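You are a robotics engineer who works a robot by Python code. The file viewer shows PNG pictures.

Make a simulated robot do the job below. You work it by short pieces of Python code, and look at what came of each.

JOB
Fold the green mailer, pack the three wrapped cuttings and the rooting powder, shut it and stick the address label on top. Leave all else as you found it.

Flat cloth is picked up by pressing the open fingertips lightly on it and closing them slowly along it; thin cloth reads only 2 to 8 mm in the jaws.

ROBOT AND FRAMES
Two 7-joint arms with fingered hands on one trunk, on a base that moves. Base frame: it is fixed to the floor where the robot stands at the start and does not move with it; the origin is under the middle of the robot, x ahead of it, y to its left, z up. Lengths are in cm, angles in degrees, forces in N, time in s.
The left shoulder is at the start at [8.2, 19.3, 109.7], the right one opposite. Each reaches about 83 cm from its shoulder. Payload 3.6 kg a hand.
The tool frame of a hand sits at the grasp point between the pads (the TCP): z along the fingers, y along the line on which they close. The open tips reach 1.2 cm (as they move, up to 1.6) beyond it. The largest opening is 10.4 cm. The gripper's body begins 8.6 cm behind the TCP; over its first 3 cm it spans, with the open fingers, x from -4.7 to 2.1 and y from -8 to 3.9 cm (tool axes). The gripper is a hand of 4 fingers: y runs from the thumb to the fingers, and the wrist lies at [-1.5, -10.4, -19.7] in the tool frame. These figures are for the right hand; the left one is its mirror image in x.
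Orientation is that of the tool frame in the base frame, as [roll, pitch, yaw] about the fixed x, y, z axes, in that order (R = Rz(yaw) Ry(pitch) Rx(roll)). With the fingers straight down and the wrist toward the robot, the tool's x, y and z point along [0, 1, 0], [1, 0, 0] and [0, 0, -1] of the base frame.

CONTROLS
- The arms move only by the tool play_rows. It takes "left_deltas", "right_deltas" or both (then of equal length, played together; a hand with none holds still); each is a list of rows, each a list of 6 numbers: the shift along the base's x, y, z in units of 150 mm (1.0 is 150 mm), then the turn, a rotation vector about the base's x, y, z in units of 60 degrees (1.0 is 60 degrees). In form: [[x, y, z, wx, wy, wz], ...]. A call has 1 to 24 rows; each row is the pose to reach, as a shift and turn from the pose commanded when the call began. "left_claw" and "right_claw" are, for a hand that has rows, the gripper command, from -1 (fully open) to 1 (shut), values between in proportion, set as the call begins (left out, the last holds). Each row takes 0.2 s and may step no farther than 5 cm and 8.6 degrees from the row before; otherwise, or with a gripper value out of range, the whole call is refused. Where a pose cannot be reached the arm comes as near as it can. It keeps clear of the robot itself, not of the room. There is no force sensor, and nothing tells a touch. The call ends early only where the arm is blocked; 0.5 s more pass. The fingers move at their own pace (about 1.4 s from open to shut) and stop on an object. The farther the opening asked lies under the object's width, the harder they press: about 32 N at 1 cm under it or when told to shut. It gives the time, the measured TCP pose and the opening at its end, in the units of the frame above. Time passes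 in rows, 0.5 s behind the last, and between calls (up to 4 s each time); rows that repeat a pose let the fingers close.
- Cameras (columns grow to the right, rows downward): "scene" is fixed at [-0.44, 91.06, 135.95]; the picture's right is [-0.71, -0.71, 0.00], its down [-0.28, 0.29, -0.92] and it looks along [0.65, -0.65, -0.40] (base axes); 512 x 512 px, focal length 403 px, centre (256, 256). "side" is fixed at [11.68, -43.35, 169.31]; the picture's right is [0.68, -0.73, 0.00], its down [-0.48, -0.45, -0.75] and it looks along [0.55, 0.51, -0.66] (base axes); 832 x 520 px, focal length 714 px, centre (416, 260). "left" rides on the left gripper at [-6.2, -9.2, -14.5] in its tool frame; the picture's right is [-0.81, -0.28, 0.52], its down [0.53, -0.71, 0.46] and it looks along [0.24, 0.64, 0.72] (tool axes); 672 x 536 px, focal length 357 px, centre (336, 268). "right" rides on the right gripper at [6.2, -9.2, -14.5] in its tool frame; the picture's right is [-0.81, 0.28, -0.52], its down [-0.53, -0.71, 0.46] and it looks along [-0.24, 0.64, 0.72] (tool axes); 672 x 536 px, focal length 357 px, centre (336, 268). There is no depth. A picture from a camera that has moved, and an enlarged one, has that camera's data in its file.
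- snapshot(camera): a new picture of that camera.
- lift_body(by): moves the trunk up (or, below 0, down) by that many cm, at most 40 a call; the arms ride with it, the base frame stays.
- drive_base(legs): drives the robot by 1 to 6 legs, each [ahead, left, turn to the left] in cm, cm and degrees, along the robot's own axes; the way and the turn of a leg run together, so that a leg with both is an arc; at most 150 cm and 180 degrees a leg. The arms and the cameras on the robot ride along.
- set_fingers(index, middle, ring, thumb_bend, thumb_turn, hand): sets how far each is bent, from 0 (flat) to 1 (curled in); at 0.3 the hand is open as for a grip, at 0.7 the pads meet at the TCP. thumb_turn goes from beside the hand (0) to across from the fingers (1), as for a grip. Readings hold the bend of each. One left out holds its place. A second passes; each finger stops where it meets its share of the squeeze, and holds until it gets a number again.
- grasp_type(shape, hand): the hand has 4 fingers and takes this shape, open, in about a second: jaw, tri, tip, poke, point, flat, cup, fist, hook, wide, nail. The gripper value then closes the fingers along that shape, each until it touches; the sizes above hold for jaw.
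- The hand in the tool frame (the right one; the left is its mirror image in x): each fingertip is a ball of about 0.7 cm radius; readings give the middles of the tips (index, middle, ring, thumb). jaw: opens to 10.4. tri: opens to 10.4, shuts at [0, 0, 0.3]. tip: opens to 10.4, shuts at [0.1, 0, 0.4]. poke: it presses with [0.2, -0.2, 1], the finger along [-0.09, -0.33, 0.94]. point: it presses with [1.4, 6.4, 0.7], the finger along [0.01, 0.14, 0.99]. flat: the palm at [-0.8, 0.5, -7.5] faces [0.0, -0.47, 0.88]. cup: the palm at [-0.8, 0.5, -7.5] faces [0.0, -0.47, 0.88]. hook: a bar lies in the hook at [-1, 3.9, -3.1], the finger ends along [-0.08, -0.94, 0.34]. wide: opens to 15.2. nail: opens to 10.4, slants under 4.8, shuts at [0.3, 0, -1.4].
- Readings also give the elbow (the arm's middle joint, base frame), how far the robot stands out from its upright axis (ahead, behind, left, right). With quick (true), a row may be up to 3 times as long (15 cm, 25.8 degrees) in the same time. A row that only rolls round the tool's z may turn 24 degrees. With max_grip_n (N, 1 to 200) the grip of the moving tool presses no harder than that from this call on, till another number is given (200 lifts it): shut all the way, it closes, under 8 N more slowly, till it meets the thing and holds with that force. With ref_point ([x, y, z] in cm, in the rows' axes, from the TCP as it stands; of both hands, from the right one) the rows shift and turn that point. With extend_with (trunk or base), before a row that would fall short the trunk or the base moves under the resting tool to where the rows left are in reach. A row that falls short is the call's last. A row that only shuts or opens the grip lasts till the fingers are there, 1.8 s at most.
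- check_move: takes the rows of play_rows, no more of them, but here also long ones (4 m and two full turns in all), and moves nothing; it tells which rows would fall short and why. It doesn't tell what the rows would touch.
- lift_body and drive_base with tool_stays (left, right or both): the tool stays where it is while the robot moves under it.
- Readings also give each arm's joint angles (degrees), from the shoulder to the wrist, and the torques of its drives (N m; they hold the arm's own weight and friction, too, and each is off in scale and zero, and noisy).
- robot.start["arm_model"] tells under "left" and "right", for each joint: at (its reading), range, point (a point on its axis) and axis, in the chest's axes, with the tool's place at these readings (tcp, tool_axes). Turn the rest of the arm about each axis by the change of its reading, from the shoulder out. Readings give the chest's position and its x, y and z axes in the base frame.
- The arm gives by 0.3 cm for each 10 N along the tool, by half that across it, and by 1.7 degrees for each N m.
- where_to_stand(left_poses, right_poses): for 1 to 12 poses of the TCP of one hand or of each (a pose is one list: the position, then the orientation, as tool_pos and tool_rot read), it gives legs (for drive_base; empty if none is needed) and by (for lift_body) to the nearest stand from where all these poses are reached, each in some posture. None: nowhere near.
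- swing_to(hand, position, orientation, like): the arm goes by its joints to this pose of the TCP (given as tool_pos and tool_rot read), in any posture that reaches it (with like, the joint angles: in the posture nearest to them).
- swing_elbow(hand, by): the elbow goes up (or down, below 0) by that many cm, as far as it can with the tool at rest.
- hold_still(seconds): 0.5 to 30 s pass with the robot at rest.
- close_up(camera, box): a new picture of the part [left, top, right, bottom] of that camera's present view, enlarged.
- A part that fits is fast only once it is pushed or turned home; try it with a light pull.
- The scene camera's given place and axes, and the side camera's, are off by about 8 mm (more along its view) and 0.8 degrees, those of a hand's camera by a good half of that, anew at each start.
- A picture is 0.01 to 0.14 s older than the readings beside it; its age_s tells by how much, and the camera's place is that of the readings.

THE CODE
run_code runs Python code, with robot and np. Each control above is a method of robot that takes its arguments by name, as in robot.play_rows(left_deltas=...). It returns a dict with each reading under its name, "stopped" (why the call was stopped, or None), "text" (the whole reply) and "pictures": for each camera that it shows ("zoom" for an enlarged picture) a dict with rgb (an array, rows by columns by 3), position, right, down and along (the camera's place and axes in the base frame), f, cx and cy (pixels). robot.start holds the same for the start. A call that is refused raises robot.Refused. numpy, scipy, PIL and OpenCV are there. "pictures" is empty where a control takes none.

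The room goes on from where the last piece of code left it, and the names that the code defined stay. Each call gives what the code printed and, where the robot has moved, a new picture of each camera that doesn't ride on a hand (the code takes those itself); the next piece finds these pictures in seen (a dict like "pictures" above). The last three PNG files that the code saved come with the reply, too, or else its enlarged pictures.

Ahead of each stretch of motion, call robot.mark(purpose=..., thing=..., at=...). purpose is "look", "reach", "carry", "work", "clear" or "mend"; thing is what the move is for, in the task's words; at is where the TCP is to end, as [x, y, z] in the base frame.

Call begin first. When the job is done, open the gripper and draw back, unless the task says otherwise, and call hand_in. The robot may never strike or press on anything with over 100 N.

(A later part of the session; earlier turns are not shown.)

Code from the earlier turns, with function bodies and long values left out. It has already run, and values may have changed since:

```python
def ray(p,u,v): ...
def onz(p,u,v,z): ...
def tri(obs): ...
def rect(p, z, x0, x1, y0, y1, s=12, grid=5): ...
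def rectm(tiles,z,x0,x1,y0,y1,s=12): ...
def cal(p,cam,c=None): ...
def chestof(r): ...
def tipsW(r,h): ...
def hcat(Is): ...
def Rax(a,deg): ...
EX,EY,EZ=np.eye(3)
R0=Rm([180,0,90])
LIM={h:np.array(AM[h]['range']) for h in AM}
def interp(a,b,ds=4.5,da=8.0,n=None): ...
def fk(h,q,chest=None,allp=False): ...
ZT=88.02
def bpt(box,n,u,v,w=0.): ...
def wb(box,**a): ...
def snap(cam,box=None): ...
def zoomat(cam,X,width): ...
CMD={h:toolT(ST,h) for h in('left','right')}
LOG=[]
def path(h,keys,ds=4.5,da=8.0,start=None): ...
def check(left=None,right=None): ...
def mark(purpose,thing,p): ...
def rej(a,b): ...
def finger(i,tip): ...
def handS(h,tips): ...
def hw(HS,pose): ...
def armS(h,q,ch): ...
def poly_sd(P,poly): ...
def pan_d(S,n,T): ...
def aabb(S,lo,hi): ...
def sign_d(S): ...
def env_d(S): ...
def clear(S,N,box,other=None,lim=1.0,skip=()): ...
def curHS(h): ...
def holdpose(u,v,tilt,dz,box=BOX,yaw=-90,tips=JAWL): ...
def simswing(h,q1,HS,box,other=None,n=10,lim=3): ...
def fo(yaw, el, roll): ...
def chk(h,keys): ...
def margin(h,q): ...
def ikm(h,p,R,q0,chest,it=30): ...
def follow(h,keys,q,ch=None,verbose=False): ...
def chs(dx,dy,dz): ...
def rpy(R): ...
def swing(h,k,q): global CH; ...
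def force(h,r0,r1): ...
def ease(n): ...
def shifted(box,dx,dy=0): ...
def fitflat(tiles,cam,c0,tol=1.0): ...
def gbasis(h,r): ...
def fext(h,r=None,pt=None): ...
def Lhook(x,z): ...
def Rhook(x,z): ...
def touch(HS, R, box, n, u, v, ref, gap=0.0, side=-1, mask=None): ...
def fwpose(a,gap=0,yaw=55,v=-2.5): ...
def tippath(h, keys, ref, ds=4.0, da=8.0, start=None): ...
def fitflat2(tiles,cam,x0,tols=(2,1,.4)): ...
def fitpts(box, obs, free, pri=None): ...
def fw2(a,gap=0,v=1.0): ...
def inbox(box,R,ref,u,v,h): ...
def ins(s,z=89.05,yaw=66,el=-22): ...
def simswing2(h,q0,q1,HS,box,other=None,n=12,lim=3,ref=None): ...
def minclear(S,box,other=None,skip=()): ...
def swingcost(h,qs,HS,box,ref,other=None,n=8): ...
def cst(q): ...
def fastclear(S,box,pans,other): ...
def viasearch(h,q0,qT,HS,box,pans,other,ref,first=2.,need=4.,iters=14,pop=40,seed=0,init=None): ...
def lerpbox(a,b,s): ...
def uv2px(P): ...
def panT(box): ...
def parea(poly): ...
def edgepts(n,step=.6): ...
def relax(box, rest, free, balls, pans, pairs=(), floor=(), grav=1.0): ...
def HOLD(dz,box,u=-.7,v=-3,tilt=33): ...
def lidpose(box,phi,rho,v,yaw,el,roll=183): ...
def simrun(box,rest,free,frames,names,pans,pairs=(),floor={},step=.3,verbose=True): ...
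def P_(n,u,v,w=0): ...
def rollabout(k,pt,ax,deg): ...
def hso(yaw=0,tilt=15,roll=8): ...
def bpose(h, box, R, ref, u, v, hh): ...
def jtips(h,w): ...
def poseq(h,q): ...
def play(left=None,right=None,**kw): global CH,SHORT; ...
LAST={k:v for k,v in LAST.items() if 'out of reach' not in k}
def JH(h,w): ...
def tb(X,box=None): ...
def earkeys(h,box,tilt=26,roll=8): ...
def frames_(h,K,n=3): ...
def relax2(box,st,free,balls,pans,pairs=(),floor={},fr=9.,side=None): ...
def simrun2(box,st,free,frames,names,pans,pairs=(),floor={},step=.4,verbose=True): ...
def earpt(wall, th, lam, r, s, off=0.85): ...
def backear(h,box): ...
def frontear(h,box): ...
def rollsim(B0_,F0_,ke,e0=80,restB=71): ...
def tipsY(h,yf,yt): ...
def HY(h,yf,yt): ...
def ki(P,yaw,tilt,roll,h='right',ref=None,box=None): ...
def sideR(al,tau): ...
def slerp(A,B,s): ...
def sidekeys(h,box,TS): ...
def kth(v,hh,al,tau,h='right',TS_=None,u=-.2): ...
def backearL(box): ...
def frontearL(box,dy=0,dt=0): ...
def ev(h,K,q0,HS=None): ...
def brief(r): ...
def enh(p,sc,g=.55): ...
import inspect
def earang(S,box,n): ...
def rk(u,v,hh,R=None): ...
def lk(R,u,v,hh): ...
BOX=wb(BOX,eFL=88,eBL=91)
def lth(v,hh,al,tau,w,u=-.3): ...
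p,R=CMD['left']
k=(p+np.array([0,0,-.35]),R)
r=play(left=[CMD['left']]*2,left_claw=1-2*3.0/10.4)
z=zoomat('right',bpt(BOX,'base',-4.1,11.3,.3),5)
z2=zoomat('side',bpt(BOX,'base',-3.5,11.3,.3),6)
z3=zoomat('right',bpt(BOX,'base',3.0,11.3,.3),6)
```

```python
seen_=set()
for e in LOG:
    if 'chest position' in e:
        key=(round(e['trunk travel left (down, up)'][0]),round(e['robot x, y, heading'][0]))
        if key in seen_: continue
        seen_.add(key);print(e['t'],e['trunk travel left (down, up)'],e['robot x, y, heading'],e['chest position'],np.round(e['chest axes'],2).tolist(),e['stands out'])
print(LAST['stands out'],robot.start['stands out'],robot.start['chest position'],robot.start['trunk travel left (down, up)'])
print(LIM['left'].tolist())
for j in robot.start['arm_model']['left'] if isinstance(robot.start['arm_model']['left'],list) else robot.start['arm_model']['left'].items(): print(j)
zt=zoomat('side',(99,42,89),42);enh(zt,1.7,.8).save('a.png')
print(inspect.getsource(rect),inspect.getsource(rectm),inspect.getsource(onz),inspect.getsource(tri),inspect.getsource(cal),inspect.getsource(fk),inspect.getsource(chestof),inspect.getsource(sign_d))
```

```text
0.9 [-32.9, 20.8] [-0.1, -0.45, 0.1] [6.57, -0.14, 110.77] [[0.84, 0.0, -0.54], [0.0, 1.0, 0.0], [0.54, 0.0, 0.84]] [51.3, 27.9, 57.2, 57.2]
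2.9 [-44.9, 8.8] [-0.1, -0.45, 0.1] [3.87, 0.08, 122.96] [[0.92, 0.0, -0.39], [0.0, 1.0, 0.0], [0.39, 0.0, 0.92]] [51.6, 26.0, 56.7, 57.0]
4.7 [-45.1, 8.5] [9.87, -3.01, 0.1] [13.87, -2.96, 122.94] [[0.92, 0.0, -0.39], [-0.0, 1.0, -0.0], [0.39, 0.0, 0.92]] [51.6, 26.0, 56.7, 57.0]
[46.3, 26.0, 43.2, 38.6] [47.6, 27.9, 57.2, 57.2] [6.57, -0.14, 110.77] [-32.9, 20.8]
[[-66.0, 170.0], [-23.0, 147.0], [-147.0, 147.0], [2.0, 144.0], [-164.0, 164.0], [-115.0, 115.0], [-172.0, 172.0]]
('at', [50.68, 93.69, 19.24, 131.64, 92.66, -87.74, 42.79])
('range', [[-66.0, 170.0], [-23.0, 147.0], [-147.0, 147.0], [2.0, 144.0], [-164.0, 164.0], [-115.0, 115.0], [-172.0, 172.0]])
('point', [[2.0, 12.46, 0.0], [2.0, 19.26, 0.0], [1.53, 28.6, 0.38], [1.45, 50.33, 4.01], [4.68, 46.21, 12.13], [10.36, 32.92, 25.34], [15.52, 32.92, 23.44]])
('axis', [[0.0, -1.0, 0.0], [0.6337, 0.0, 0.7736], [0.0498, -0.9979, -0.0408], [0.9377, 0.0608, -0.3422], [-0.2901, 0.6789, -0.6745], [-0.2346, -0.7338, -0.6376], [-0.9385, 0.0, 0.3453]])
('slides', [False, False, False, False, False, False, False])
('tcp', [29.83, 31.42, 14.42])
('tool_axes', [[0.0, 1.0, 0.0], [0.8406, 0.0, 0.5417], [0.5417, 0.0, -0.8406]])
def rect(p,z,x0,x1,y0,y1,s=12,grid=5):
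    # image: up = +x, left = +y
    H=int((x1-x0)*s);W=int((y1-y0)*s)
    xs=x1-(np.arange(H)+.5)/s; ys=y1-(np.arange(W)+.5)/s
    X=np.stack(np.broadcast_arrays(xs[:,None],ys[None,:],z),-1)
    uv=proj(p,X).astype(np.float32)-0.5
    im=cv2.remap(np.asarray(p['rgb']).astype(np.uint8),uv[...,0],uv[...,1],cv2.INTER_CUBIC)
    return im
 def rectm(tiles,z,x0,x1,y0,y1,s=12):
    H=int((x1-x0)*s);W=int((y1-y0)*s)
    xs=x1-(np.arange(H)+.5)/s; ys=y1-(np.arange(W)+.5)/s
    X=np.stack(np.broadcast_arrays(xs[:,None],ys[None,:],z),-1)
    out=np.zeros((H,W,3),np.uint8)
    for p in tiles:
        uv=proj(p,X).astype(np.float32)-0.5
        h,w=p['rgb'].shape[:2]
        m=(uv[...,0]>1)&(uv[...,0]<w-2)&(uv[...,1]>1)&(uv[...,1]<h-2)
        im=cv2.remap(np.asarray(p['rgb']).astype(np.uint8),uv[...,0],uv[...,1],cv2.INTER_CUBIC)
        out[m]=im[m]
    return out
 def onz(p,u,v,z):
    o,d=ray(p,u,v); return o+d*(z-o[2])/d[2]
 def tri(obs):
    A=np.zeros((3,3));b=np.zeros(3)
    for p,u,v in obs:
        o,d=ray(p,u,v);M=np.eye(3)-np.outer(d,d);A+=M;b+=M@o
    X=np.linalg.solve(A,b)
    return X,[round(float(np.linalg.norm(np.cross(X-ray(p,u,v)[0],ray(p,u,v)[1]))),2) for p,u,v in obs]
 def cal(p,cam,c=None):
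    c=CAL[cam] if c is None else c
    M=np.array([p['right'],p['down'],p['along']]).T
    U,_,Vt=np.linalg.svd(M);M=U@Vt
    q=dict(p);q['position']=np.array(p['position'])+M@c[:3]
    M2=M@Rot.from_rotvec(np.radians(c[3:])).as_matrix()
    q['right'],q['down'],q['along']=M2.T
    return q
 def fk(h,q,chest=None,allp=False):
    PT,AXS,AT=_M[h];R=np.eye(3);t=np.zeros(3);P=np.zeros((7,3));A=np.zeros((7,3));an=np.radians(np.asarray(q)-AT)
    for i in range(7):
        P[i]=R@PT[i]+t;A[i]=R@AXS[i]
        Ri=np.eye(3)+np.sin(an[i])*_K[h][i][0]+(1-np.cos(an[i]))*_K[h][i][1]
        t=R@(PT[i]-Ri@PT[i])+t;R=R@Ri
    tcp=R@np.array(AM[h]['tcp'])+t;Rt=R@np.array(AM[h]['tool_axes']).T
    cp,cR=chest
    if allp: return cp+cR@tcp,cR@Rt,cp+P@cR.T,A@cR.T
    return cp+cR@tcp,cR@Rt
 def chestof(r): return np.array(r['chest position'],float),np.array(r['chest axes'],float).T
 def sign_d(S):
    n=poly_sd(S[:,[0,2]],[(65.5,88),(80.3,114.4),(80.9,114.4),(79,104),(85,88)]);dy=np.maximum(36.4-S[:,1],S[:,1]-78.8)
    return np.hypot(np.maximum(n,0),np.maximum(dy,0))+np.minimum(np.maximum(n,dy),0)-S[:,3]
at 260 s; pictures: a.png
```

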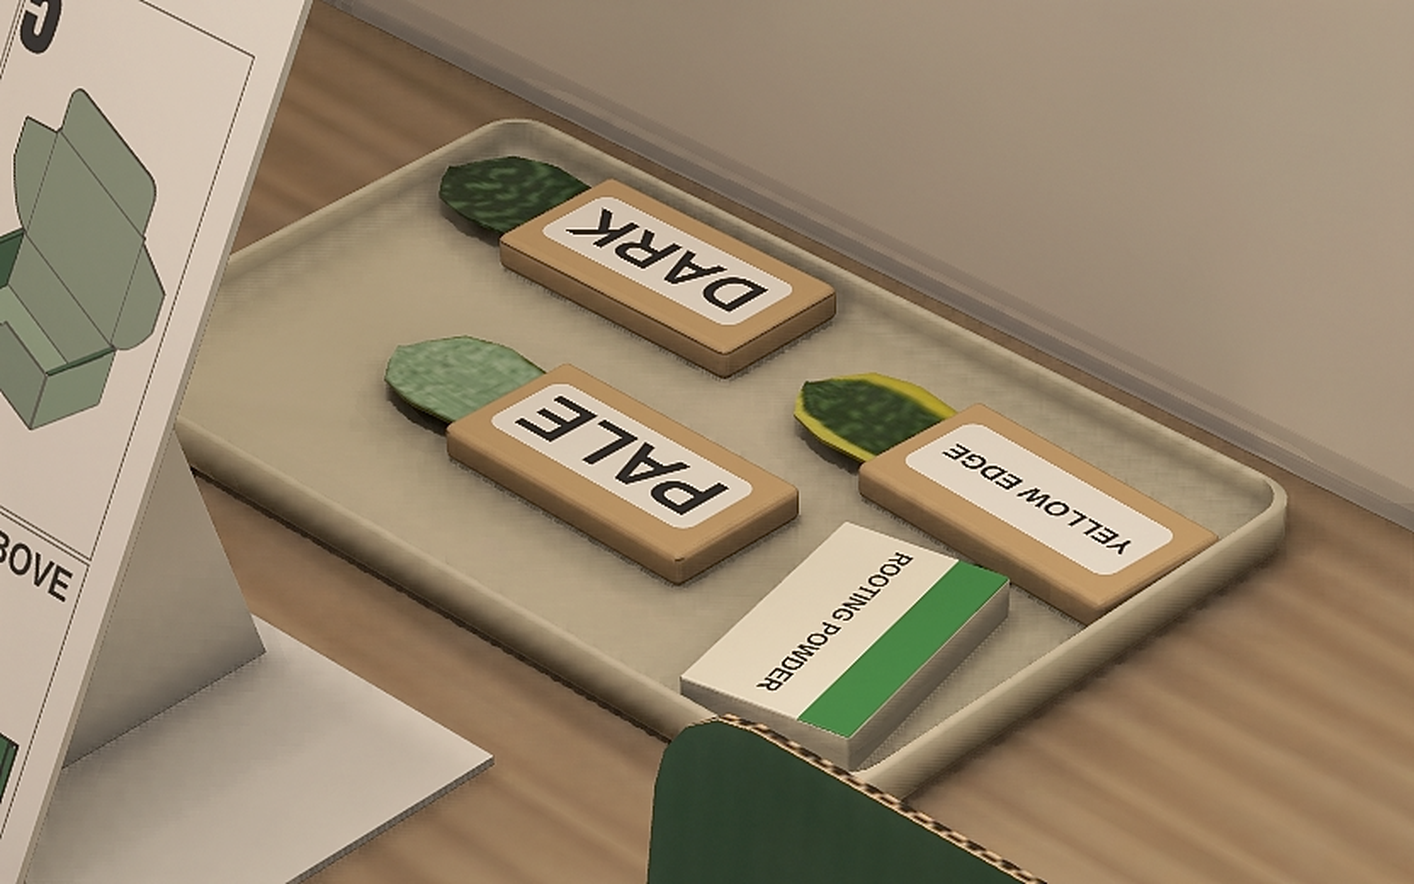

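```python
c=cal(zt,'side')
def oz(px,z): return onz(c,px[0]/1.7,px[1]/1.7,z)
def height(top,bot,zb):
    B=oz(bot,zb);o,d=ray(c,top[0]/1.7,top[1]/1.7);t=np.dot(B[:2]-o[:2],d[:2])/np.dot(d[:2],d[:2]);return (o+d*t)[2]-zb
ZF=ZT+.3
print('thick',height((722,353),(724,378),ZF),height((678,558),(680,584),ZF),height((861,465),(861,492),ZF),height((850,738),(851,768),ZF),height((1009,578),(1009,607),ZF))
IT={'DARK':[(608,180),(835,292),(722,353),(501,237)],'PALE':[(567,364),(798,492),(678,558),(448,428)],'YEL':[(972,402),(1217,537),(1097,606),(861,465)],'POW':[(847,522),(1009,578),(850,738),(681,680)]}
for n,P in IT.items():
    X=np.array([oz(p,ZF+(1.3 if n!='POW' else 1.6)) for p in P]);print(n,X[:,:2].round(1).tolist(),'c',X.mean(0).round(1),'sides',[round(np.linalg.norm(X[i]-X[(i+1)%4]),2) for i in range(4)])
for n,p in {'tipD':(443,180),'tipP':(388,362),'tipY':(797,398)}.items(): print(n,oz(p,ZF+.8).round(1))
for n,p in {'rim far left':(510,120),'rim far right':(1283,492),'rim right':(905,765),'rim front':(180,425),'rim front2':(680,700)}.items(): print(n,oz(p,ZT+2).round(1))
print('sign foot',oz((493,762),ZT+.2).round(1),oz((265,652),ZT+.2).round(1))
enh(snap('scene',[330,330,512,512]),1.5,.5).save('a.png');enh(snap('left'),1.3,.45).save('b.png')
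```

```text
thick 0.8957805183881078 0.9095805278610385 0.9526294955138894 1.0285418411326788 1.0090122647130073
DARK [[107.1, 54.3], [107.0, 44.4], [102.2, 44.5], [102.3, 54.3]] c [104.6  49.4  89.6] sides [np.float64(9.91), np.float64(4.89), np.float64(9.77), np.float64(4.75)]
PALE [[98.5, 47.6], [98.2, 37.7], [93.5, 37.9], [93.7, 47.7]] c [96.  42.7 89.6] sides [np.float64(9.85), np.float64(4.8), np.float64(9.73), np.float64(4.88)]
YEL [[105.3, 37.2], [104.8, 27.3], [99.8, 27.6], [100.5, 37.3]] c [102.6  32.3  89.6] sides [np.float64(9.9), np.float64(4.96), np.float64(9.76), np.float64(4.74)]
POW [[97.8, 35.3], [98.8, 30.1], [90.2, 28.2], [89.0, 33.5]] c [93.9 31.8 89.9] sides [np.float64(5.38), np.float64(8.82), np.float64(5.37), np.float64(8.97)]
tipD [104.1  58.8  89.1]
tipP [95.5 52.2 89.1]
tipY [102.4  41.7  89.1]
rim far left [107.1  58.8  90. ]
rim far right [107.4  27.   90. ]
rim right [90.2 26.2 90. ]
rim front [88.  53.2 90. ]
rim front2 [88.2 32.7 90. ]
sign foot [84.4 36.3 88.2] [83.6 44.7 88.2]
at 260 s; pictures: a.png, b.png
```

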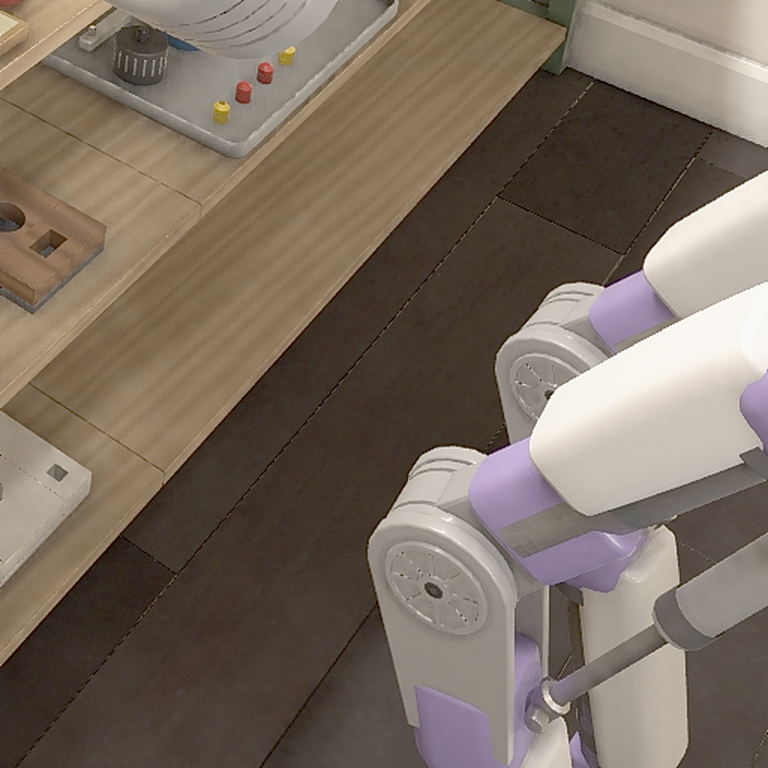

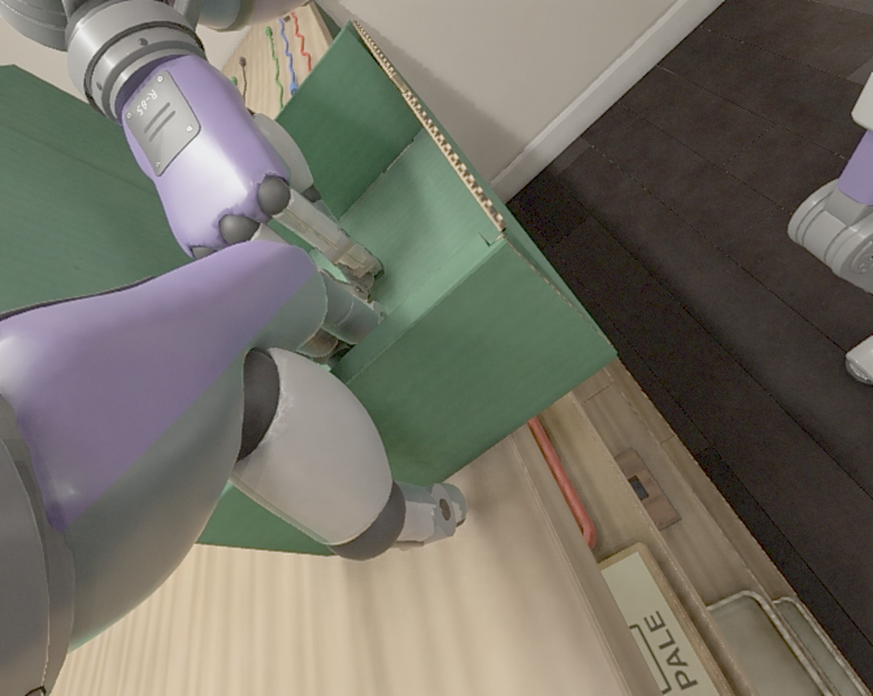

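```python
cs=cal(snap('scene'),'scene');cl=cal(snap('left'),'left')
def ony(c,u,v,y): o,d=ray(c,u,v);return o+d*(y-o[1])/d[1]
for y in (9,13,17): print('Lknee',y,ony(cs,432.8,469.8,y).round(1),'front',ony(cs,330+368/4.22,330+550/4.22,y).round(1))
for y in (-7,-10,-13): print('Rknee',y,ony(cs,459.9,423.1,y).round(1))
print('toe',onz(cl,652,278,3).round(1))
for z in (35,42,50): print('kneeL cam',onz(cl,608,173,z).round(1))
print('lowest shelf edge',[onz(cs,330+165/4.22,330+480/4.22,z).round(1) for z in (10,20,30)])
for x in (95,100,104,107):
  for tilt in (0,):
    R=Rax(EX,30)@R0
    for h in ('left','right'):
        w=robot.where_to_stand(**{h+'_poses':[[x,47.,89.3,*rpy(R)]]});print(x,h,w['text'][:200].replace('\n',' | '))
```

```text
Lknee 9 [18.1  9.  44.1] front [22.2  9.  44. ]
Lknee 13 [17.1 13.  48.6] front [21.  13.  48.5]
Lknee 17 [16.2 17.  53.1] front [19.9 17.  53. ]
Rknee -7 [18.  -7.  48.3]
Rknee -10 [ 18.6 -10.   45.6]
Rknee -13 [ 19.2 -13.   42.9]
toe [ 18.3 -14.7   3. ]
kneeL cam [ 16.8 -24.2  35. ]
kneeL cam [ 19.3 -20.1  42. ]
kneeL cam [ 22.2 -15.3  50. ]
lowest shelf edge [array([ 47.1, -15.7,  10. ]), array([43.2, -7.2, 20. ]), array([39.4,  1.3, 30. ])]
95 left legs: [[7.5, 22.5, 0.0], [0.0, 0.0, -30.0]] | by: -20.0
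95 right legs: [[7.5, 30.0, 0.0], [0.0, 0.0, 60.0]] | by: -10.0
100 left legs: [[7.5, 37.5, 0.0], [0.0, 0.0, -60.0]] | by: -20.0
100 right legs: [[7.5, 37.5, 0.0], [0.0, 0.0, 60.0]] | by: -20.0
104 left legs: [[7.5, 37.5, 0.0], [0.0, 0.0, -60.0]] | by: -20.0
104 right legs: [[7.5, 37.5, 0.0], [0.0, 0.0, 60.0]] | by: -20.0
107 left legs: None | by: None
107 right legs: None | by: None
at 260 s; pictures: scene, side
```

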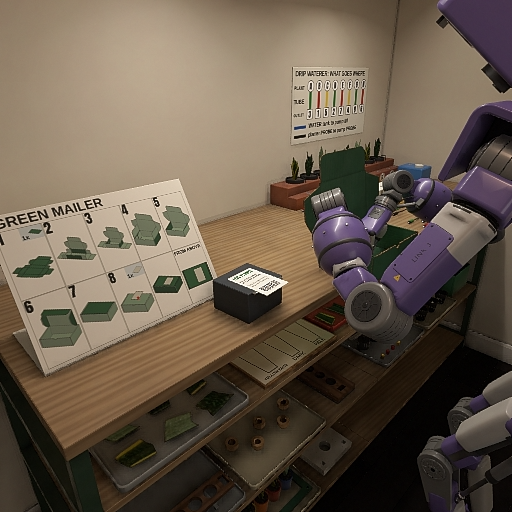

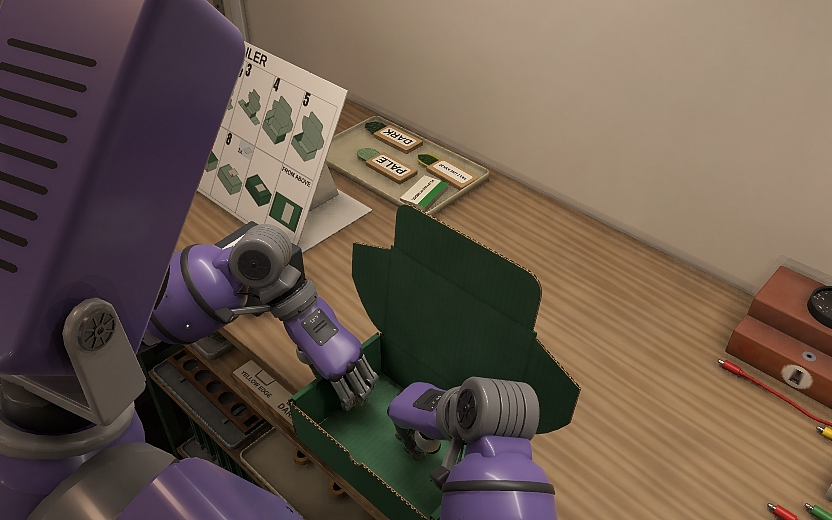

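```python
enh(robot.start['pictures']['scene'],1.6,.7).save('a.png')
def chest_at(bx,by,psi,zc):
    s=(zc-110.8)/12.2;x=6.6-2.7*s;pit=32.7-9.7*s;Rz=Rax(EZ,psi)
    return np.array([bx,by,0])+Rz@np.array([x,0,zc]),Rz@Rax(EY,pit)
def sign_d(S):
    n=poly_sd(S[:,[0,2]],[(65.5,88),(80.3,114.4),(80.9,114.4),(66.3,88.3),(84.6,88.3),(84.6,88)]);dy=np.maximum(36.3-S[:,1],S[:,1]-78.8)
    d1=np.hypot(np.maximum(n,0),np.maximum(dy,0))+np.minimum(np.maximum(n,dy),0)-S[:,3]
    n=poly_sd(S[:,[0,2]],[(65.5,88),(80.3,114.4),(80.9,114.4),(79,104),(85,88)]);dy=np.maximum(44.3-S[:,1],S[:,1]-71)
    return np.minimum(d1,np.hypot(np.maximum(n,0),np.maximum(dy,0))+np.minimum(np.maximum(n,dy),0)-S[:,3])
def gR(yaw,th=0,pit=0): return Rax(EZ,yaw)@Rax(EY,-pit)@Rax(EX,th)@R0
def armS2(h,q,ch):
    t,R,P,A=fk(h,q,ch,True);S=armS(h,q,ch)
    return np.vstack([S,[[*(P[3]*s+P[1]*(1-s)),6] for s in(0,.25,.75)]])
def elbows(h,p,R,ch,n=24,q0=None):
    # all postures round the elbow circle
    out=[];rng=np.random.default_rng(0)
    for i in range(n):
        q,e,P=ikm(h,p,R,rng.uniform(LIM[h][:,0]*.6,LIM[h][:,1]*.7) if q0 is None else q0+rng.normal(0,25,7),ch,60)
        if e<.15:out.append(q)
    return out
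def score(h,k,q,ch,box,w=6.5):
    S=np.vstack([hw(JH(h,w),k),armS2(h,q,ch)]);D=env_d(S);D.pop('wall');D['table']=D['table'][60:]
    if box is not None:
        T=panT(box)
        for n in('lid','fL','tuck'):D[n]=pan_d(S,n,T)[0]
    n=min(D,key=lambda n:D[n].min());return D[n].min(),n
BX=wb(BOX,oL=90,sL=92,iL=88,eFL=90,eBL=90);BOX=wb(BX);BX['c']=np.array([58,-16.])
G={'POW':(np.array([94.8,32.3,89.4]),gR(100,-3)),'YEL':(np.array([103,33,89.4]),gR(3,3)),'PALE':(np.array([96.4,41.5,89.4]),gR(25,10)),'DARK':(np.array([104.6,47.5,89.4]),gR(20,10))}
for psi,bx,by,zc in[(-65,25,5,123),(-65,25,10,123),(-65,25,15,123)]:
    ch=chest_at(bx,by,psi,zc);print(psi,bx,by,zc,'shoulder',(ch[0]+ch[1]@[2,19.26,0]).round(1))
    for n,k in G.items():
        Q=elbows('left',*k,ch)
        if not Q: print('  ',n,'none');continue
        sc=[score('left',k,q,ch,BX) for q in Q];i=int(np.argmax([min(s[0],3)+.05*min(margin('left',q).min(),20) for s,q in zip(sc,Q)]))
        print('  ',n,len(Q),Q[i].round(0),'%.1f %s'%sc[i],'elb',fk('left',Q[i],ch,True)[2][3].round(0))
```

```text
-65 25 5 123 shoulder [ 44.9   7.9 122.2]
   POW 19 [144.  61. 123.  69. -15.  38. -74.] 6.1 sign elb [ 76.   9. 128.]
   YEL 18 [124.  71. 119.  58. -74. -42. -81.] 6.0 sign elb [ 76.  13. 122.]
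   PALE 16 [ 80.  58. 120.  70. -51. -52. -57.] 3.8 sign elb [ 75.  10. 113.]
   DARK none
-65 25 10 123 shoulder [ 44.9  12.9 122.2]
   POW 18 [140.  54. 127.  73. -12.  38. -71.] 6.1 sign elb [ 76.  10. 128.]
   YEL 17 [119.  60. 118.  67. -66. -43. -82.] 6.2 sign elb [ 76.  13. 122.]
   PALE 17 [ 91.  52. 115.  79. -53. -49. -59.] 3.7 sign elb [ 75.  10. 115.]
   DARK 13 [ 33.  68. 125.  25. 143.  49. 156.] 0.4 sign elb [ 72.  26. 113.]
-65 25 15 123 shoulder [ 44.9  17.9 122.2]
   POW 17 [129.  44. 126.  75.   9.  40. -80.] 6.1 sign elb [ 75.   9. 126.]
   YEL 17 [130.  56. 119.  73. -68. -35. -87.] 5.4 sign elb [ 76.  16. 125.]
   PALE 18 [103.  46. 113.  85. -56. -43. -62.] 3.4 sign elb [ 75.  11. 117.]
   DARK 15 [ 72.  62. 118.  46. 123.  48. 143.] 1.9 sign elb [ 74.  23. 113.]
at 260 s; pictures: a.png
```

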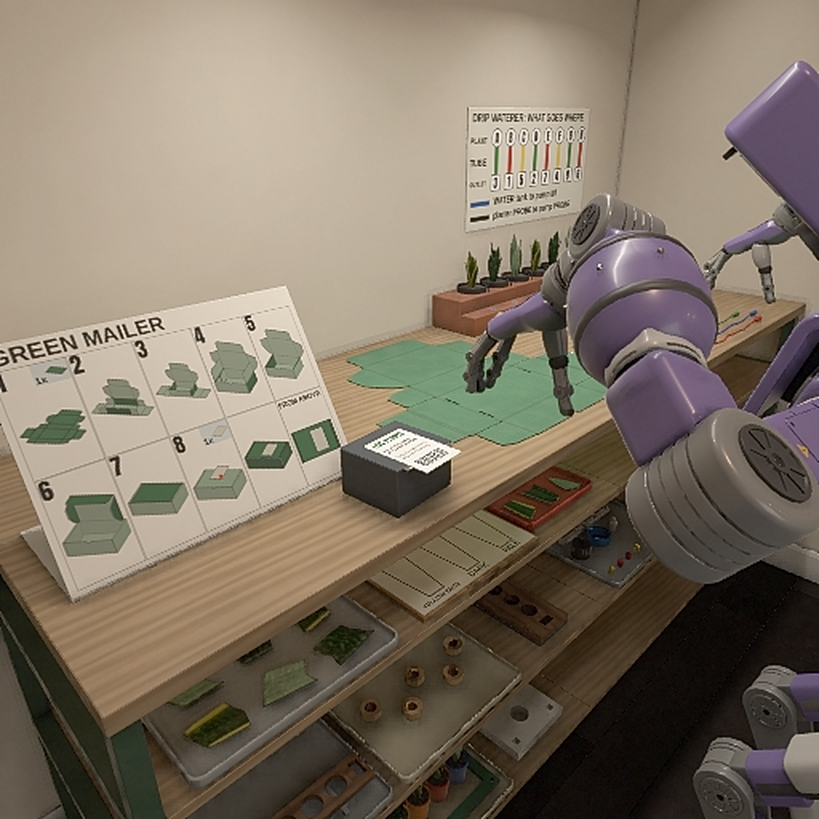

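```python
cs0=cal(robot.start['pictures']['scene'],'scene');print('knee front at trunk 0',ony(cs0,433,487.5,14).round(1))
def torsoS(ch):
    return np.array([[*(ch[0]+ch[1]@[x,y,z]),r] for x,y,z,r in[(0,6,-5,10),(0,-6,-5,10),(0,4,-16,10),(0,-4,-16,10),(0,0,-28,11),(6,0,22,13)]])
def cyc(h,keys,q,ch,box,w=6.5,verbose=False):
    cur=fk(h,q,ch);worst={};mm=np.full(7,999.);we=0;tot=0
    for k in keys:
        for p,R in interp(cur,k[:2]):
            q1,e,P=ikm(h,p,R,q,ch);tot+=abs(q1-q).max();q=q1;mm=np.minimum(mm,margin(h,q));we=max(we,e)
            A=armS2(h,q,ch);S=np.vstack([hw(JH(h,w),(p,R)),A]);D=env_d(S);D.pop('wall');D['table']=D['table'][60:]
            T=panT(box)
            for n in('lid','fL','tuck'):D[n]=pan_d(S,n,T)[0]
            for n in('F','sL'):D[n]=pan_d(S[60:],n,T)[0]
            To=torsoS(ch);D['self']=(np.linalg.norm(A[:6,None,:3]-To[None,:,:3],axis=-1)-A[:6,3:4]-To[None,:,3])
            for n in D:worst[n]=min(worst.get(n,99),D[n].min())
        cur=k[:2]
        if verbose:print('   ',k[0].round(0),q.round(0),'elb',P[3].round(0),'e %.1f'%e,'sign %.1f'%D['sign'].min())
    return q,worst,mm,we,tot
def route(g,box,yaw=0):
    c=box['c'];Rb=gR(yaw,0);p,R=g
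    return [(p,R),(p+[-.5,-1,5],R),(np.array([91,min(p[1]-6,28),98]),slerp(R,Rb,.15)),(np.array([78,17,101]),slerp(R,Rb,.4)),(np.array([c[0]+4,c[1]+24,102]),slerp(R,Rb,.75)),(np.array([c[0],c[1]+12,101.5]),Rb),(np.array([c[0],c[1]+2,98]),Rb),(np.array([c[0],c[1]+1,90]),Rb)]
import time;t0=time.time()
for psi,bx,by in[(-65,25,13),(-45,24,8),(-30,25,3)]:
    ch=chest_at(bx,by,psi,123);print(psi,bx,by,'shoulder',(ch[0]+ch[1]@[2,19.26,0]).round(1))
    kb=route(G['PALE'],BX)[-1];Qb=elbows('left',*kb,ch,30)
    Qb=sorted([q for q in Qb if q[4]*0==0],key=lambda q:q[2]);pick=[];
    for q in Qb:
        if not any(abs(q-u).max()<20 for u in pick):pick.append(q)
    for q0 in pick:
        s='  '+str(q0.round(0))
        for n in('PALE','YEL','POW'):
            q,wst,mm,we,tot=cyc('left',route(G[n],BX)[::-1],q0,ch,BX);m=min(wst,key=wst.get)
            s+=' | %s %s %.1f m%.0f e%.1f'%(n,m,wst[m],mm.min(),we)
        print(s)
print(time.time()-t0)
```

```text
knee front at trunk 0 [15.9 14.  44.4]
-65 25 13 shoulder [ 44.9  15.9 122.2]
  [ 125.   30. -131.  127.   66.  -92.  165.] | PALE sign -6.0 m0 e26.4 | YEL sign -6.4 m0 e32.4 | POW tuck 1.2 m0 e22.3
  [  97.   41.  -99.  127. -129.  115.  -29.] | PALE sign -6.0 m0 e26.9 | YEL sign -6.3 m0 e33.5 | POW tuck -1.6 m0 e22.3
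  [  28.  -10.  -15.  127.  -51. -115.   50.] | PALE sL -4.6 m0 e23.7 | YEL fL -5.0 m0 e26.4 | POW sL -3.0 m0 e19.9
  [  25.  -23.   -8.  127.  120.  103. -139.] | PALE table -2.7 m0 e19.3 | YEL table -3.2 m0 e25.9 | POW sL -2.2 m0 e17.9
  [ -64.  145.   59.  127.   62. -101.  161.] | PALE sign -6.0 m0 e26.9 | YEL sign -6.4 m0 e33.5 | POW tuck -1.9 m0 e22.3
-45 24 8 shoulder [ 41.7  17.6 122.2]
  [ 114.   20. -116.  123.   58. -100.  152.] | PALE sign -6.1 m0 e22.1 | YEL sign -5.4 m0 e26.2 | POW tuck 0.5 m0 e17.0
  [  96.   26.  -98.  123. -135.  115.  -40.] | PALE sign -6.1 m0 e21.8 | YEL sign -5.6 m0 e26.1 | POW fL -1.3 m0 e17.0
  [  30.   -9.  -32.  123.  -45. -115.   51.] | PALE sL -2.4 m0 e17.3 | YEL sL -2.6 m0 e19.5 | POW F -1.3 m0 e14.2
  [  22.  -23.  -24.  123.  123.  102. -140.] | PALE table -1.8 m0 e15.5 | YEL table -2.7 m0 e22.9 | POW self -1.0 m0 e11.8
-30 25 3 shoulder [ 39.6  16.8 122.2]
  [ 111.   11. -114.  123.   54. -102.  146.] | PALE sign -6.4 m0 e20.3 | YEL sign -4.5 m0 e24.2 | POW tuck 1.8 m0 e15.5
  [  95.   16. -100.  123. -138.  115.  -46.] | PALE sign -6.4 m0 e20.0 | YEL sign -4.6 m0 e23.9 | POW fL -1.0 m0 e15.5
  [  29.   -8.  -44.  123.  -42. -115.   50.] | PALE sL -2.1 m0 e15.8 | YEL sL -2.6 m0 e17.6 | POW F -1.4 m0 e13.1
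  [  17.  -23.  -35.  123.  125.  100. -144.] | PALE self -3.9 m0 e15.3 | YEL self -3.9 m0 e22.8 | POW self -3.9 m0 e9.9
15.420755863189697
at 260 s; pictures: none, as the robot has not moved
```

```python
def route(g,box,yaw=-10,hz=2):
    Rb=gR(box['yaw']+yaw,0);p,R=g;B=lambda u,v,hh:bpt(box,'base',u,v,hh)
    return [(p,R),(p+[-.5,-1,5],R),(np.array([91,min(p[1]-7,27),98]),slerp(R,Rb,.15)),(np.array([80,14,101]),slerp(R,Rb,.45)),(B(-2,16,13),slerp(R,Rb,.8)),(B(-.5,7,12.5),Rb),(B(0,2,9),Rb),(B(0,1,hz),Rb)]
def fam(h,k,ch,n=30):
    Q=sorted(elbows(h,*k,ch,n),key=lambda q:q[2]);pick=[]
    for q in Q:
        if margin(h,q).min()>2 and not any(abs(q-u).max()<15 for u in pick):pick.append(q)
    return pick
for psi,bx,by,byaw,bc in[(-60,25,12,-45,(63,-20)),(-40,24,7,-35,(62,-20))]:
    BX['c']=np.array(bc,float);BX['yaw']=byaw
    ch=chest_at(bx,by,psi,123);print(psi,bx,by,'shoulder',(ch[0]+ch[1]@[2,19.26,0]).round(1))
    for n in('PALE','YEL','POW'):
      for q0 in fam('left',G[n],ch):
        if score('left',G[n],q0,ch,BX)[0]<1: continue
        q,wst,mm,we,tot=cyc('left',route(G[n],BX)[1:],q0,ch,BX);m=min(wst,key=wst.get)
        print('  ',n,q0.round(0),'->',q.round(0),'%s %.1f m%.0f e%.1f'%(m,wst[m],mm.min(),we))
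```

```text
-60 25 12 shoulder [ 44.6  16.7 122.2]
   PALE [ 50.  34.  92.  83. -27. -74. -23.] -> [ 34. -23.  13. 126. -17. -93. -20.] sign 1.7 m0 e0.8
   PALE [ 88.  39. 108.  83. 130.  53. 128.] -> [ 34. -23.  13. 126. 163.  93. 160.] sign 2.3 m0 e7.3
   PALE [104.  44. 113.  83. -57. -42. -63.] -> [ 144.  -23.  147.  130.  -22.  -44. -125.] self -7.0 m0 e22.2
   PALE [146.  57. 117.  83. -61. -14. -98.] -> [ 144.  -23.  147.  130.  -22.  -44. -125.] self -7.0 m0 e22.2
   YEL [  7. 110. -63.  71.  23.   3. 136.] -> [-38. 147.  25. 126.  31. -49. 126.] sign 2.4 m0 e0.0
   YEL [ 34.  40.  76.  71.   6. -76. -17.] -> [ 37.  28. -20. 126.  13. -95.  35.] disp -5.2 m0 e1.1
   YEL [ 82.  40. 102.  71. 144.  66. 123.] -> [ 34. -23.  13. 126. 163.  93. 160.] lid 2.5 m0 e1.6
   YEL [ 92.  42. 107.  71. -44. -60. -64.] -> [ 34. -23.  13. 126. -17. -93. -20.] lid 2.5 m0 e9.5
   YEL [107.  46. 114.  71. -56. -50. -74.] -> [ 144.  -23.  147.  130.  -22.  -44. -125.] self -7.0 m0 e22.2
   YEL [108.  46. 115.  71. 124.  50. 105.] -> [144. -23. 147. 130. 158.  44.  55.] self -7.0 m0 e22.2
   YEL [133.  55. 123.  71. -73. -32. -88.] -> [ 144.  -23.  147.  130.  -22.  -44. -125.] self -7.0 m0 e22.2
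   POW [  96.   97. -103.   74.   74.  -88.  142.] -> [ 90.  58. -89. 126.  32. -74.  82.] sign 2.0 m0 e0.0
   POW [-48. 137. -50.  74.  -2.  40. -75.] -> [ -38.  147.   25.  126. -149.   49.  -54.] lid 2.5 m0 e4.9
   POW [ 11. 104. -40.  74. -86.  72. -36.] -> [ -38.  147.   25.  126. -149.   49.  -54.] lid 2.5 m0 e0.0
   POW [-15. 115. -35.  74. -66.  58. -40.] -> [ -38.  147.   25.  126. -149.   49.  -54.] lid 2.5 m0 e0.0
   POW [  35.   39.   55.   74.  -29. -113.   87.] -> [ 34. -23.  13. 126. -17. -93. -20.] table 0.9 m0 e0.8
   POW [  50.   32.   66.   74.  -51. -103.   75.] -> [ 34. -23.  13. 126. -17. -93. -20.] table 0.9 m0 e0.8
   POW [  58.   30.   72.   74.  118.   97. -110.] -> [  31.   -3.   -0.  127.  164.   97. -172.] table -2.7 m0 e20.7
   POW [  75.   27.   86.   74.   97.   81. -115.] -> [  31.   -3.   -0.  127.  164.   97. -172.] table -2.7 m0 e20.7
   POW [  91.   27.   99.   74. -103.  -65.   66.] -> [ 144.  -23.  147.  130.  -22.  -44. -125.] self -7.1 m0 e22.2
   POW [ 104.   30.  109.   74.   59.   54. -109.] -> [ 144.  -23.  147.  130.  -22.  -44. -125.] self -7.1 m0 e22.2
   POW [ 113.   33.  116.   74.   42.   47. -101.] -> [ 144.  -23.  147.  130.  -22.  -44. -125.] self -7.1 m0 e22.2
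   POW [128.  41. 127.  74.   9.  40. -81.] -> [ 144.  -23.  147.  130.  -22.  -44. -125.] self -7.1 m0 e22.2
   POW [144.  51. 137.  74. -30.  43. -57.] -> [ 144.  -23.  147.  130.  -22.  -44. -125.] self -7.1 m0 e22.2
-40 24 7 shoulder [ 40.8  18.1 122.2]
   PALE [ 62.  26.  68.  73. -29. -71. -17.] -> [ 30. -21. -11. 120. -21. -92.  -5.] sign 1.2 m0 e2.1
   PALE [ 99.  24. 103.  73. 119.  44. 133.] -> [150. -23. 147. 143. 164.  46.  59.] self -8.2 m0 e51.7
   PALE [124.  34. 127.  73. -83. -19. -62.] -> [ 155.  -23.  147.  144.   -1.  -48. -132.] self -8.2 m0 e58.9
   YEL [-47. 133. -29.  58.  63.  16. 117.] -> [-66. 147.  64. 120.  37. -70. 100.] lid 2.5 m0 e1.3
   YEL [ 56.  38.  45.  58.   5. -70. -15.] -> [ 51.  21. -44. 120.  11. -97.  45.] disp -3.6 m0 e1.6
   YEL [ 78.  28.  75.  58. 154.  66. 141.] -> [ 29. -23. -10. 120. 158.  91. 172.] lid 2.5 m0 e3.6
   YEL [ 96.  27.  99.  58. 130.  54. 125.] -> [150. -23. 147. 143. 164.  46.  59.] self -8.2 m0 e51.7
   YEL [107.  29. 113.  58. -64. -45. -63.] -> [ 155.  -23.  147.  144.   -1.  -48. -132.] self -8.2 m0 e58.9
   POW [ 111.   69. -117.   59. -106.   88.  -45.] -> [ 113.   32. -115.  120. -143.   71.  -80.] lid 2.5 m5 e0.0
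   POW [  70.   67.  -50.   59. -134.  102.  -53.] -> [  75.   35.  -73.  120. -154.   88. -109.] sign 1.6 m3 e0.0
   POW [  69.   67.  -48.   59.   45. -103.  127.] -> [ 74.  34. -71. 120.  25. -89.  70.] sign 1.6 m2 e0.0
   POW [  57.   59.  -20.   59.   26. -108.  118.] -> [ 71.  33. -68. 120.  24. -90.  67.] sign 2.5 m0 e0.8
   POW [  54.   49.    1.   59.    4. -111.  107.] -> [ 71.  33. -68. 120.  24. -90.  67.] lid 2.5 m0 e4.7
   POW [-47. 124.  13.  59. -75.  70. -45.] -> [ -66.  147.   64.  120. -143.   70.  -80.] lid 2.5 m0 e1.3
   POW [  57.   39.   18.   59.  -19. -110.   96.] -> [ 30. -21. -11. 120. -21. -92.  -5.] table 1.3 m0 e1.4
   POW [  62.   30.   34.   59.  -40. -104.   86.] -> [ 30. -21. -11. 120. -21. -92.  -5.] table 1.3 m0 e0.1
   POW [  76.   18.   62.   59.  106.   88. -105.] -> [  33.  -10.  -18.  120.  164.   96. -172.] table -0.6 m0 e11.3
   POW [ 82.  16.  70.  59. -84. -82.  74.] -> [ 30. -21. -11. 120. -21. -92.  -5.] lid 2.5 m0 e0.1
   POW [  99.   14.   98.   59. -117.  -64.   78.] -> [ 155.  -23.  147.  144.   -1.  -48. -132.] self -8.2 m0 e58.9
   POW [ 103.   15.  103.   59.   56.   61. -100.] -> [ 155.  -23.  147.  144.   -1.  -48. -132.] self -8.2 m0 e58.9
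   POW [120.  24. 134.  59.   9.  50. -79.] -> [ 155.  -23.  147.  144.   -1.  -48. -132.] self -8.2 m0 e58.9
at 260 s; pictures: none, as the robot has not moved
```

```python
BX=wb(BX,fL=94,fR=94)
def route(g,box,yaw=-25,hz=2):
    Rb=gR(box['yaw']+yaw,0);p,R=g;B=lambda u,v,hh:bpt(box,'base',u,v,hh)
    return [(p,R),(p+[-.5,-1,5],R),(np.array([91,min(p[1]-7,27),98]),slerp(R,Rb,.2)),(np.array([79,15,101]),slerp(R,Rb,.55)),(B(-6,17,13),slerp(R,Rb,.85)),(B(-4.5,8,12.5),Rb),(B(-.5,2,10),Rb),(B(0,1,hz),Rb)]
def famc(h,k,ch,q0,n=14,step=2.5):
    # walk along the self-motion from q0 in both directions
    q,e,P=ikm(h,*k,q0,ch,80);out=[q]
    if e>.2:return []
    for sg in(1,-1):
        qq=q.copy();prev=None
        for i in range(n):
            t,Rt,P,A=fk(h,qq,ch,True);J=np.vstack([np.cross(A,t-P).T/30,A.T]);nv=np.linalg.svd(J)[2][-1]
            nv=nv*sg*np.sign(nv[2]) if prev is None else nv*np.sign(nv@prev);prev=nv
            qq,e,P=ikm(h,*k,qq+nv*12,ch)
            if e>.2 or margin(h,qq).min()<1:break
            out.append(qq)
    return sorted(out,key=lambda q:q[2])
G={'POW':(np.array([94.8,32.3,89.4]),gR(90,0)),'YEL':(np.array([103,33,89.4]),gR(5,8)),'PALE':(np.array([96.4,41.5,89.4]),gR(25,15))}
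for psi,bx,by,byaw,bc in[(-60,25,8,-15,(72,-18)),(-40,24,2,-15,(72,-20)),(-60,25,5,-30,(72,-20))]:
    BX['c']=np.array(bc,float);BX['yaw']=byaw
    ch=chest_at(bx,by,psi,123);print(psi,bx,by,'shoulder',(ch[0]+ch[1]@[2,19.26,0]).round(1))
    kb=route(G['PALE'],BX)[-1]
    for q0 in famc('left',kb,ch,np.array([40,20,0,100,0,-80,0.]))[::2]:
        s='  '+str(q0.round(0))
        for n in('PALE','YEL','POW'):
            q,wst,mm,we,tot=cyc('left',route(G[n],BX)[::-1],q0,ch,BX);m=min(wst,key=wst.get)
            s+=' | %s %s %.1f m%.0f e%.1f'%(n,m,wst[m],mm.min(),we)
        print(s)
```

```text
-60 25 8 shoulder [ 44.6  12.7 122.2]
  [ 87.  72. -87. 126.  33. -72.  86.] | PALE sign -5.3 m0 e13.2 | YEL sign -2.8 m0 e13.5 | POW fL 1.6 m0 e14.7
  [ 72.  71. -69. 126.  32. -75.  82.] | PALE sign -4.4 m0 e13.7 | YEL sign -1.1 m0 e14.0 | POW fL 1.6 m0 e15.2
  [ 57.  68. -52. 126.  30. -78.  76.] | PALE sign -3.1 m0 e14.2 | YEL sign 0.9 m0 e14.5 | POW fL 1.6 m0 e15.7
  [ 44.  62. -35. 126.  28. -82.  68.] | PALE sign -2.0 m0 e14.8 | YEL fL 1.6 m0 e15.0 | POW fL 1.6 m0 e16.4
  [ 35.  52. -21. 126.  24. -88.  57.] | PALE sign -5.1 m0 e11.0 | YEL sign -2.0 m0 e11.1 | POW fL 1.6 m0 e12.3
  [ 30.  39.  -9. 126.  17. -93.  44.] | PALE sign -4.4 m0 e10.5 | YEL disp -2.9 m0 e10.4 | POW fL 1.6 m0 e12.1
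  [ 28.  25.   0. 126.  10. -96.  29.] | PALE sign -4.4 m0 e10.5 | YEL disp -2.9 m0 e10.4 | POW table -0.2 m0 e12.1
  [ 30.  11.   8. 126.   1. -98.  14.] | PALE sign -4.4 m0 e10.5 | YEL disp -2.9 m0 e10.4 | POW table -2.4 m0 e12.1
  [ 33.  -3.  17. 126.  -7. -97.  -1.] | PALE table -2.6 m0 e8.7 | YEL table -2.6 m0 e8.5 | POW table -2.6 m0 e10.8
  [ 38. -16.  26. 126. -15. -94. -16.] | PALE table 0.2 m0 e8.7 | YEL table 0.2 m0 e8.5 | POW table 0.2 m0 e10.8
-40 24 2 shoulder [ 40.8  13.1 122.2]
  [ 108.   49. -108.  117.   38.  -64.   85.] | PALE sign -5.1 m0 e1.7 | YEL sign -2.2 m0 e1.9 | POW fL 1.6 m0 e3.1
  [ 94.  51. -91. 117.  36. -70.  77.] | PALE sign -5.1 m0 e1.7 | YEL sign -2.5 m0 e1.8 | POW fL 1.6 m0 e3.0
  [ 81.  49. -75. 117.  33. -75.  69.] | PALE sign -5.0 m0 e1.7 | YEL sign -2.6 m0 e1.8 | POW fL 1.6 m0 e3.0
  [ 68.  46. -58. 117.  29. -80.  60.] | PALE sign -5.0 m0 e1.6 | YEL sign -2.8 m0 e1.8 | POW fL 1.6 m0 e2.9
  [ 56.  39. -43. 117.  24. -86.  49.] | PALE sign -4.9 m0 e1.5 | YEL sign -2.6 m0 e1.7 | POW fL 1.6 m0 e2.8
  [ 48.  29. -30. 117.  18. -90.  37.] | PALE sign -4.1 m0 e1.4 | YEL sign -0.9 m0 e1.5 | POW disp 1.2 m0 e2.6
  [ 42.  17. -18. 117.  10. -94.  23.] | PALE sign -4.0 m0 e1.4 | YEL disp -2.5 m0 e1.5 | POW table 0.1 m0 e2.6
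  [ 39.   4.  -8. 117.   1. -95.   9.] | PALE sign -4.0 m0 e3.5 | YEL disp -2.5 m0 e3.5 | POW table -1.5 m0 e3.5
  [ 38. -10.   1. 117.  -9. -94.  -6.] | PALE table -1.0 m0 e7.7 | YEL table -1.0 m0 e9.5 | POW table -1.0 m0 e4.6
-60 25 5 shoulder [ 44.6   9.7 122.2]
  [ 83.  78. -83. 126.  36. -58.  69.] | PALE sign -4.6 m0 e0.1 | YEL sign -1.7 m1 e0.0 | POW fL 1.6 m0 e4.0
  [ 67.  77. -65. 126.  36. -60.  66.] | PALE sign -3.6 m0 e0.1 | YEL sign -0.2 m1 e0.0 | POW fL 1.6 m0 e4.2
  [ 52.  74. -48. 126.  36. -63.  61.] | PALE sign -2.5 m0 e0.1 | YEL sign 1.2 m1 e0.0 | POW fL 1.6 m0 e4.3
  [ 38.  69. -31. 126.  36. -68.  55.] | PALE sign -1.6 m0 e0.1 | YEL fL 1.6 m0 e0.0 | POW fL 1.6 m0 e4.4
  [ 29.  59. -16. 126.  34. -74.  45.] | PALE sign -3.9 m0 e0.0 | YEL sign -0.8 m1 e0.0 | POW disp 0.9 m0 e3.3
  [ 25.  45.  -4. 126.  30. -82.  32.] | PALE sign -3.0 m0 e0.0 | YEL disp -1.8 m1 e0.0 | POW disp -2.1 m0 e3.1
  [ 25.  30.   4. 126.  24. -89.  18.] | PALE disp -2.7 m0 e0.0 | YEL disp -2.6 m1 e0.0 | POW disp -2.5 m0 e3.0
  [ 27.  16.  12. 126.  17. -95.   3.] | PALE disp -2.7 m0 e0.1 | YEL disp -2.1 m0 e0.1 | POW disp -2.5 m0 e3.0
  [ 31.   2.  20. 126.   9. -98. -12.] | PALE table -2.7 m0 e1.3 | YEL table -2.7 m0 e1.3 | POW table -2.7 m0 e3.0
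  [ 37. -10.  29. 126.  -0. -99. -27.] | PALE disp -2.7 m0 e7.9 | YEL disp -2.1 m0 e7.9 | POW disp -2.5 m0 e7.9
  [ 45. -21.  39. 126.  -9. -98. -41.] | PALE fL 1.6 m0 e6.7 | YEL fL 1.6 m0 e6.7 | POW fL 1.6 m0 e6.7
at 260 s; pictures: none, as the robot has not moved
```

```python
def route(g,box,yaw=-25,hz=2):
    Rb=gR(box['yaw']+yaw,0);p,R=g;B=lambda u,v,hh:bpt(box,'base',u,v,hh)
    return [(p,R),(p+[-.5,-1,5],R),(np.array([91,min(p[1]-7,27),98]),slerp(R,Rb,.2)),(np.array([76,21,100]),slerp(R,Rb,.55)),(B(-5,19,12),slerp(R,Rb,.85)),(B(-4.5,8,12),Rb),(B(-.5,2,10),Rb),(B(0,1,hz),Rb)]
G={'POW':(np.array([94.8,32.3,89.4]),gR(92,0)@Rax(EY,12)),'YEL':(np.array([103,33,89.4]),gR(3,3)),'PALE':(np.array([96.4,41.5,89.4]),gR(12,5)),'DARK':(np.array([101,45,89.4]),gR(12,5))}
print(G['POW'][1]@[-1.5,-10.4,-19.7])
for psi,bx,by,byaw,bc in[(20,26,32,0,(72,-9)),(35,24.5,28,0,(72,-9)),(0,30,36,0,(72,-7))]:
    BX['c']=np.array(bc,float);BX['yaw']=byaw
    ch=chest_at(bx,by,psi,121);print(psi,bx,by,'shoulder',(ch[0]+ch[1]@[2,-19.26,0]).round(1))
    kb=route(G['PALE'],BX)[-1]
    for q0 in famc('right',kb,ch,np.array([20,50,0,110,50,-80,0.]))[::3]:
        s='  '+str(q0.round(0))
        for n in G:
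            q,wst,mm,we,tot=cyc('right',route(G[n],BX)[::-1],q0,ch,BX);m=min(wst,key=wst.get)
            s+=' | %s %s %.1f m%.0f e%.1f'%(n,m,wst[m],mm.min(),we)
        print(s)
```

```text
[  5.92 -10.2   18.96]
20 26 32 shoulder [ 38.4  16.  120.2]
  [-10.  39.  50. 125.  35. -82.  33.] | POW fL -0.7 m0 e9.5 | YEL fL 2.7 m0 e11.7 | PALE sign 0.7 m0 e11.6 | DARK sign -1.1 m0 e11.6
  [  4.  29.  51. 125.  29. -91.  20.] | POW fL 0.0 m0 e8.9 | YEL fL 2.7 m0 e11.5 | PALE sign 0.6 m0 e11.4 | DARK sign -1.1 m0 e11.4
  [-33.  52.  54. 125.  40. -68.  52.] | POW tuck -0.8 m0 e25.5 | YEL fL 2.7 m0 e12.8 | PALE sign 1.2 m0 e12.8 | DARK sign 1.8 m0 e25.5
  [  23.   16.   57.  125.   16. -100.   -2.] | POW table -2.0 m0 e8.9 | YEL table -2.0 m0 e11.5 | PALE table -2.0 m0 e11.4 | DARK table -2.0 m0 e11.4
  [  36.    9.   63.  125.    7. -103.  -17.] | POW table -3.9 m0 e8.9 | YEL table -3.9 m0 e11.5 | PALE table -3.9 m0 e11.4 | DARK table -3.9 m0 e11.4
  [  48.    4.   70.  125.   -4. -103.  -32.] | POW table -2.3 m0 e14.0 | YEL label -5.3 m0 e9.8 | PALE sign -5.1 m0 e9.4 | DARK sign -6.2 m0 e9.4
  [ 68.  -1.  83. 125. -18. -99. -54.] | POW disp 2.0 m0 e14.0 | YEL label -5.3 m0 e9.8 | PALE sign -5.1 m0 e9.4 | DARK sign -6.2 m0 e9.4
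35 24.5 28 shoulder [ 40.6  15.8 120.2]
  [-36.  32.  65. 128.  39. -72.  47.] | POW tuck 0.5 m0 e15.4 | YEL fL 2.7 m0 e17.7 | PALE sign 0.9 m0 e17.7 | DARK sign 0.3 m0 e17.7
  [-53.  38.  66. 128.  40. -62.  60.] | POW tuck -0.3 m0 e16.6 | YEL fL 2.7 m0 e18.9 | PALE sign 1.2 m0 e19.0 | DARK sign 0.1 m0 e19.0
  [-13.  23.  67. 128.  33. -86.  27.] | POW fL -1.6 m0 e13.4 | YEL fL 2.7 m0 e16.5 | PALE sign 0.2 m0 e16.4 | DARK sign 0.8 m0 e16.4
  [  9.  15.  73. 128.  23. -98.   5.] | POW fL -1.6 m0 e13.4 | YEL table -0.4 m0 e16.5 | PALE table -0.4 m0 e16.4 | DARK table -0.4 m0 e16.4
  [  31.   10.   81.  128.    9. -104.  -17.] | POW table -4.4 m0 e13.4 | YEL table -4.4 m0 e16.5 | PALE table -4.4 m0 e16.4 | DARK table -4.4 m0 e16.4
  [  52.    8.   89.  128.   -6. -105.  -40.] | POW table -1.5 m0 e13.2 | YEL label -3.1 m0 e16.6 | PALE sign -6.0 m0 e16.3 | DARK sign -6.5 m0 e16.3
  [ 73.   9.  99. 128. -20. -99. -63.] | POW disp 2.0 m0 e13.2 | YEL label -3.1 m0 e16.6 | PALE sign -6.0 m0 e16.3 | DARK sign -6.5 m0 e16.3
0 30 36 shoulder [ 36.2  16.7 120.2]
  [  1.  69.  15. 123.  39. -70.  55.] | POW tuck -6.2 m0 e41.5 | YEL tuck -2.2 m0 e33.5 | PALE sign 1.2 m0 e33.2 | DARK tuck -0.3 m0 e45.4
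  [ 10.  55.  17. 123.  35. -80.  42.] | POW fL -0.8 m0 e6.5 | YEL fL 2.7 m0 e7.3 | PALE sign 0.2 m0 e7.3 | DARK sign -2.9 m0 e7.3
  [ 18.  40.  21. 123.  29. -88.  28.] | POW fL -0.5 m0 e6.6 | YEL fL 2.7 m0 e7.2 | PALE sign 0.2 m0 e7.2 | DARK sign -2.9 m0 e7.2
  [-21.  83.  28. 123.  41. -60.  68.] | POW tuck -6.2 m0 e41.5 | YEL tuck -2.2 m0 e33.5 | PALE sign 1.2 m0 e33.2 | DARK tuck -0.3 m0 e45.4
  [-29.  84.  35. 123.  41. -58.  70.] | POW tuck -6.2 m0 e41.5 | YEL tuck -2.2 m0 e33.5 | PALE sign 1.2 m0 e33.2 | DARK tuck -0.3 m0 e45.4
  [-38.  85.  43. 123.  41. -57.  71.] | POW tuck -6.2 m0 e41.5 | YEL tuck -2.2 m0 e33.5 | PALE sign 1.2 m0 e33.2 | DARK tuck -0.3 m0 e45.4
  [-47.  86.  51. 123.  41. -57.  72.] | POW tuck -6.2 m0 e41.5 | YEL tuck -2.2 m0 e33.5 | PALE sign 1.2 m0 e33.2 | DARK tuck -0.3 m0 e45.4
  [ 61. -14.  60. 123. -16. -98. -45.] | POW disp -2.8 m0 e24.6 | YEL disp -5.5 m0 e7.6 | PALE disp -5.6 m0 e8.2 | DARK disp -5.6 m0 e8.2
  [ 73. -19.  71. 123. -24. -93. -58.] | POW disp -2.8 m0 e24.6 | YEL disp -5.5 m0 e7.6 | PALE disp -5.6 m0 e8.2 | DARK disp -5.6 m0 e8.2
at 260 s; pictures: none, as the robot has not moved
```

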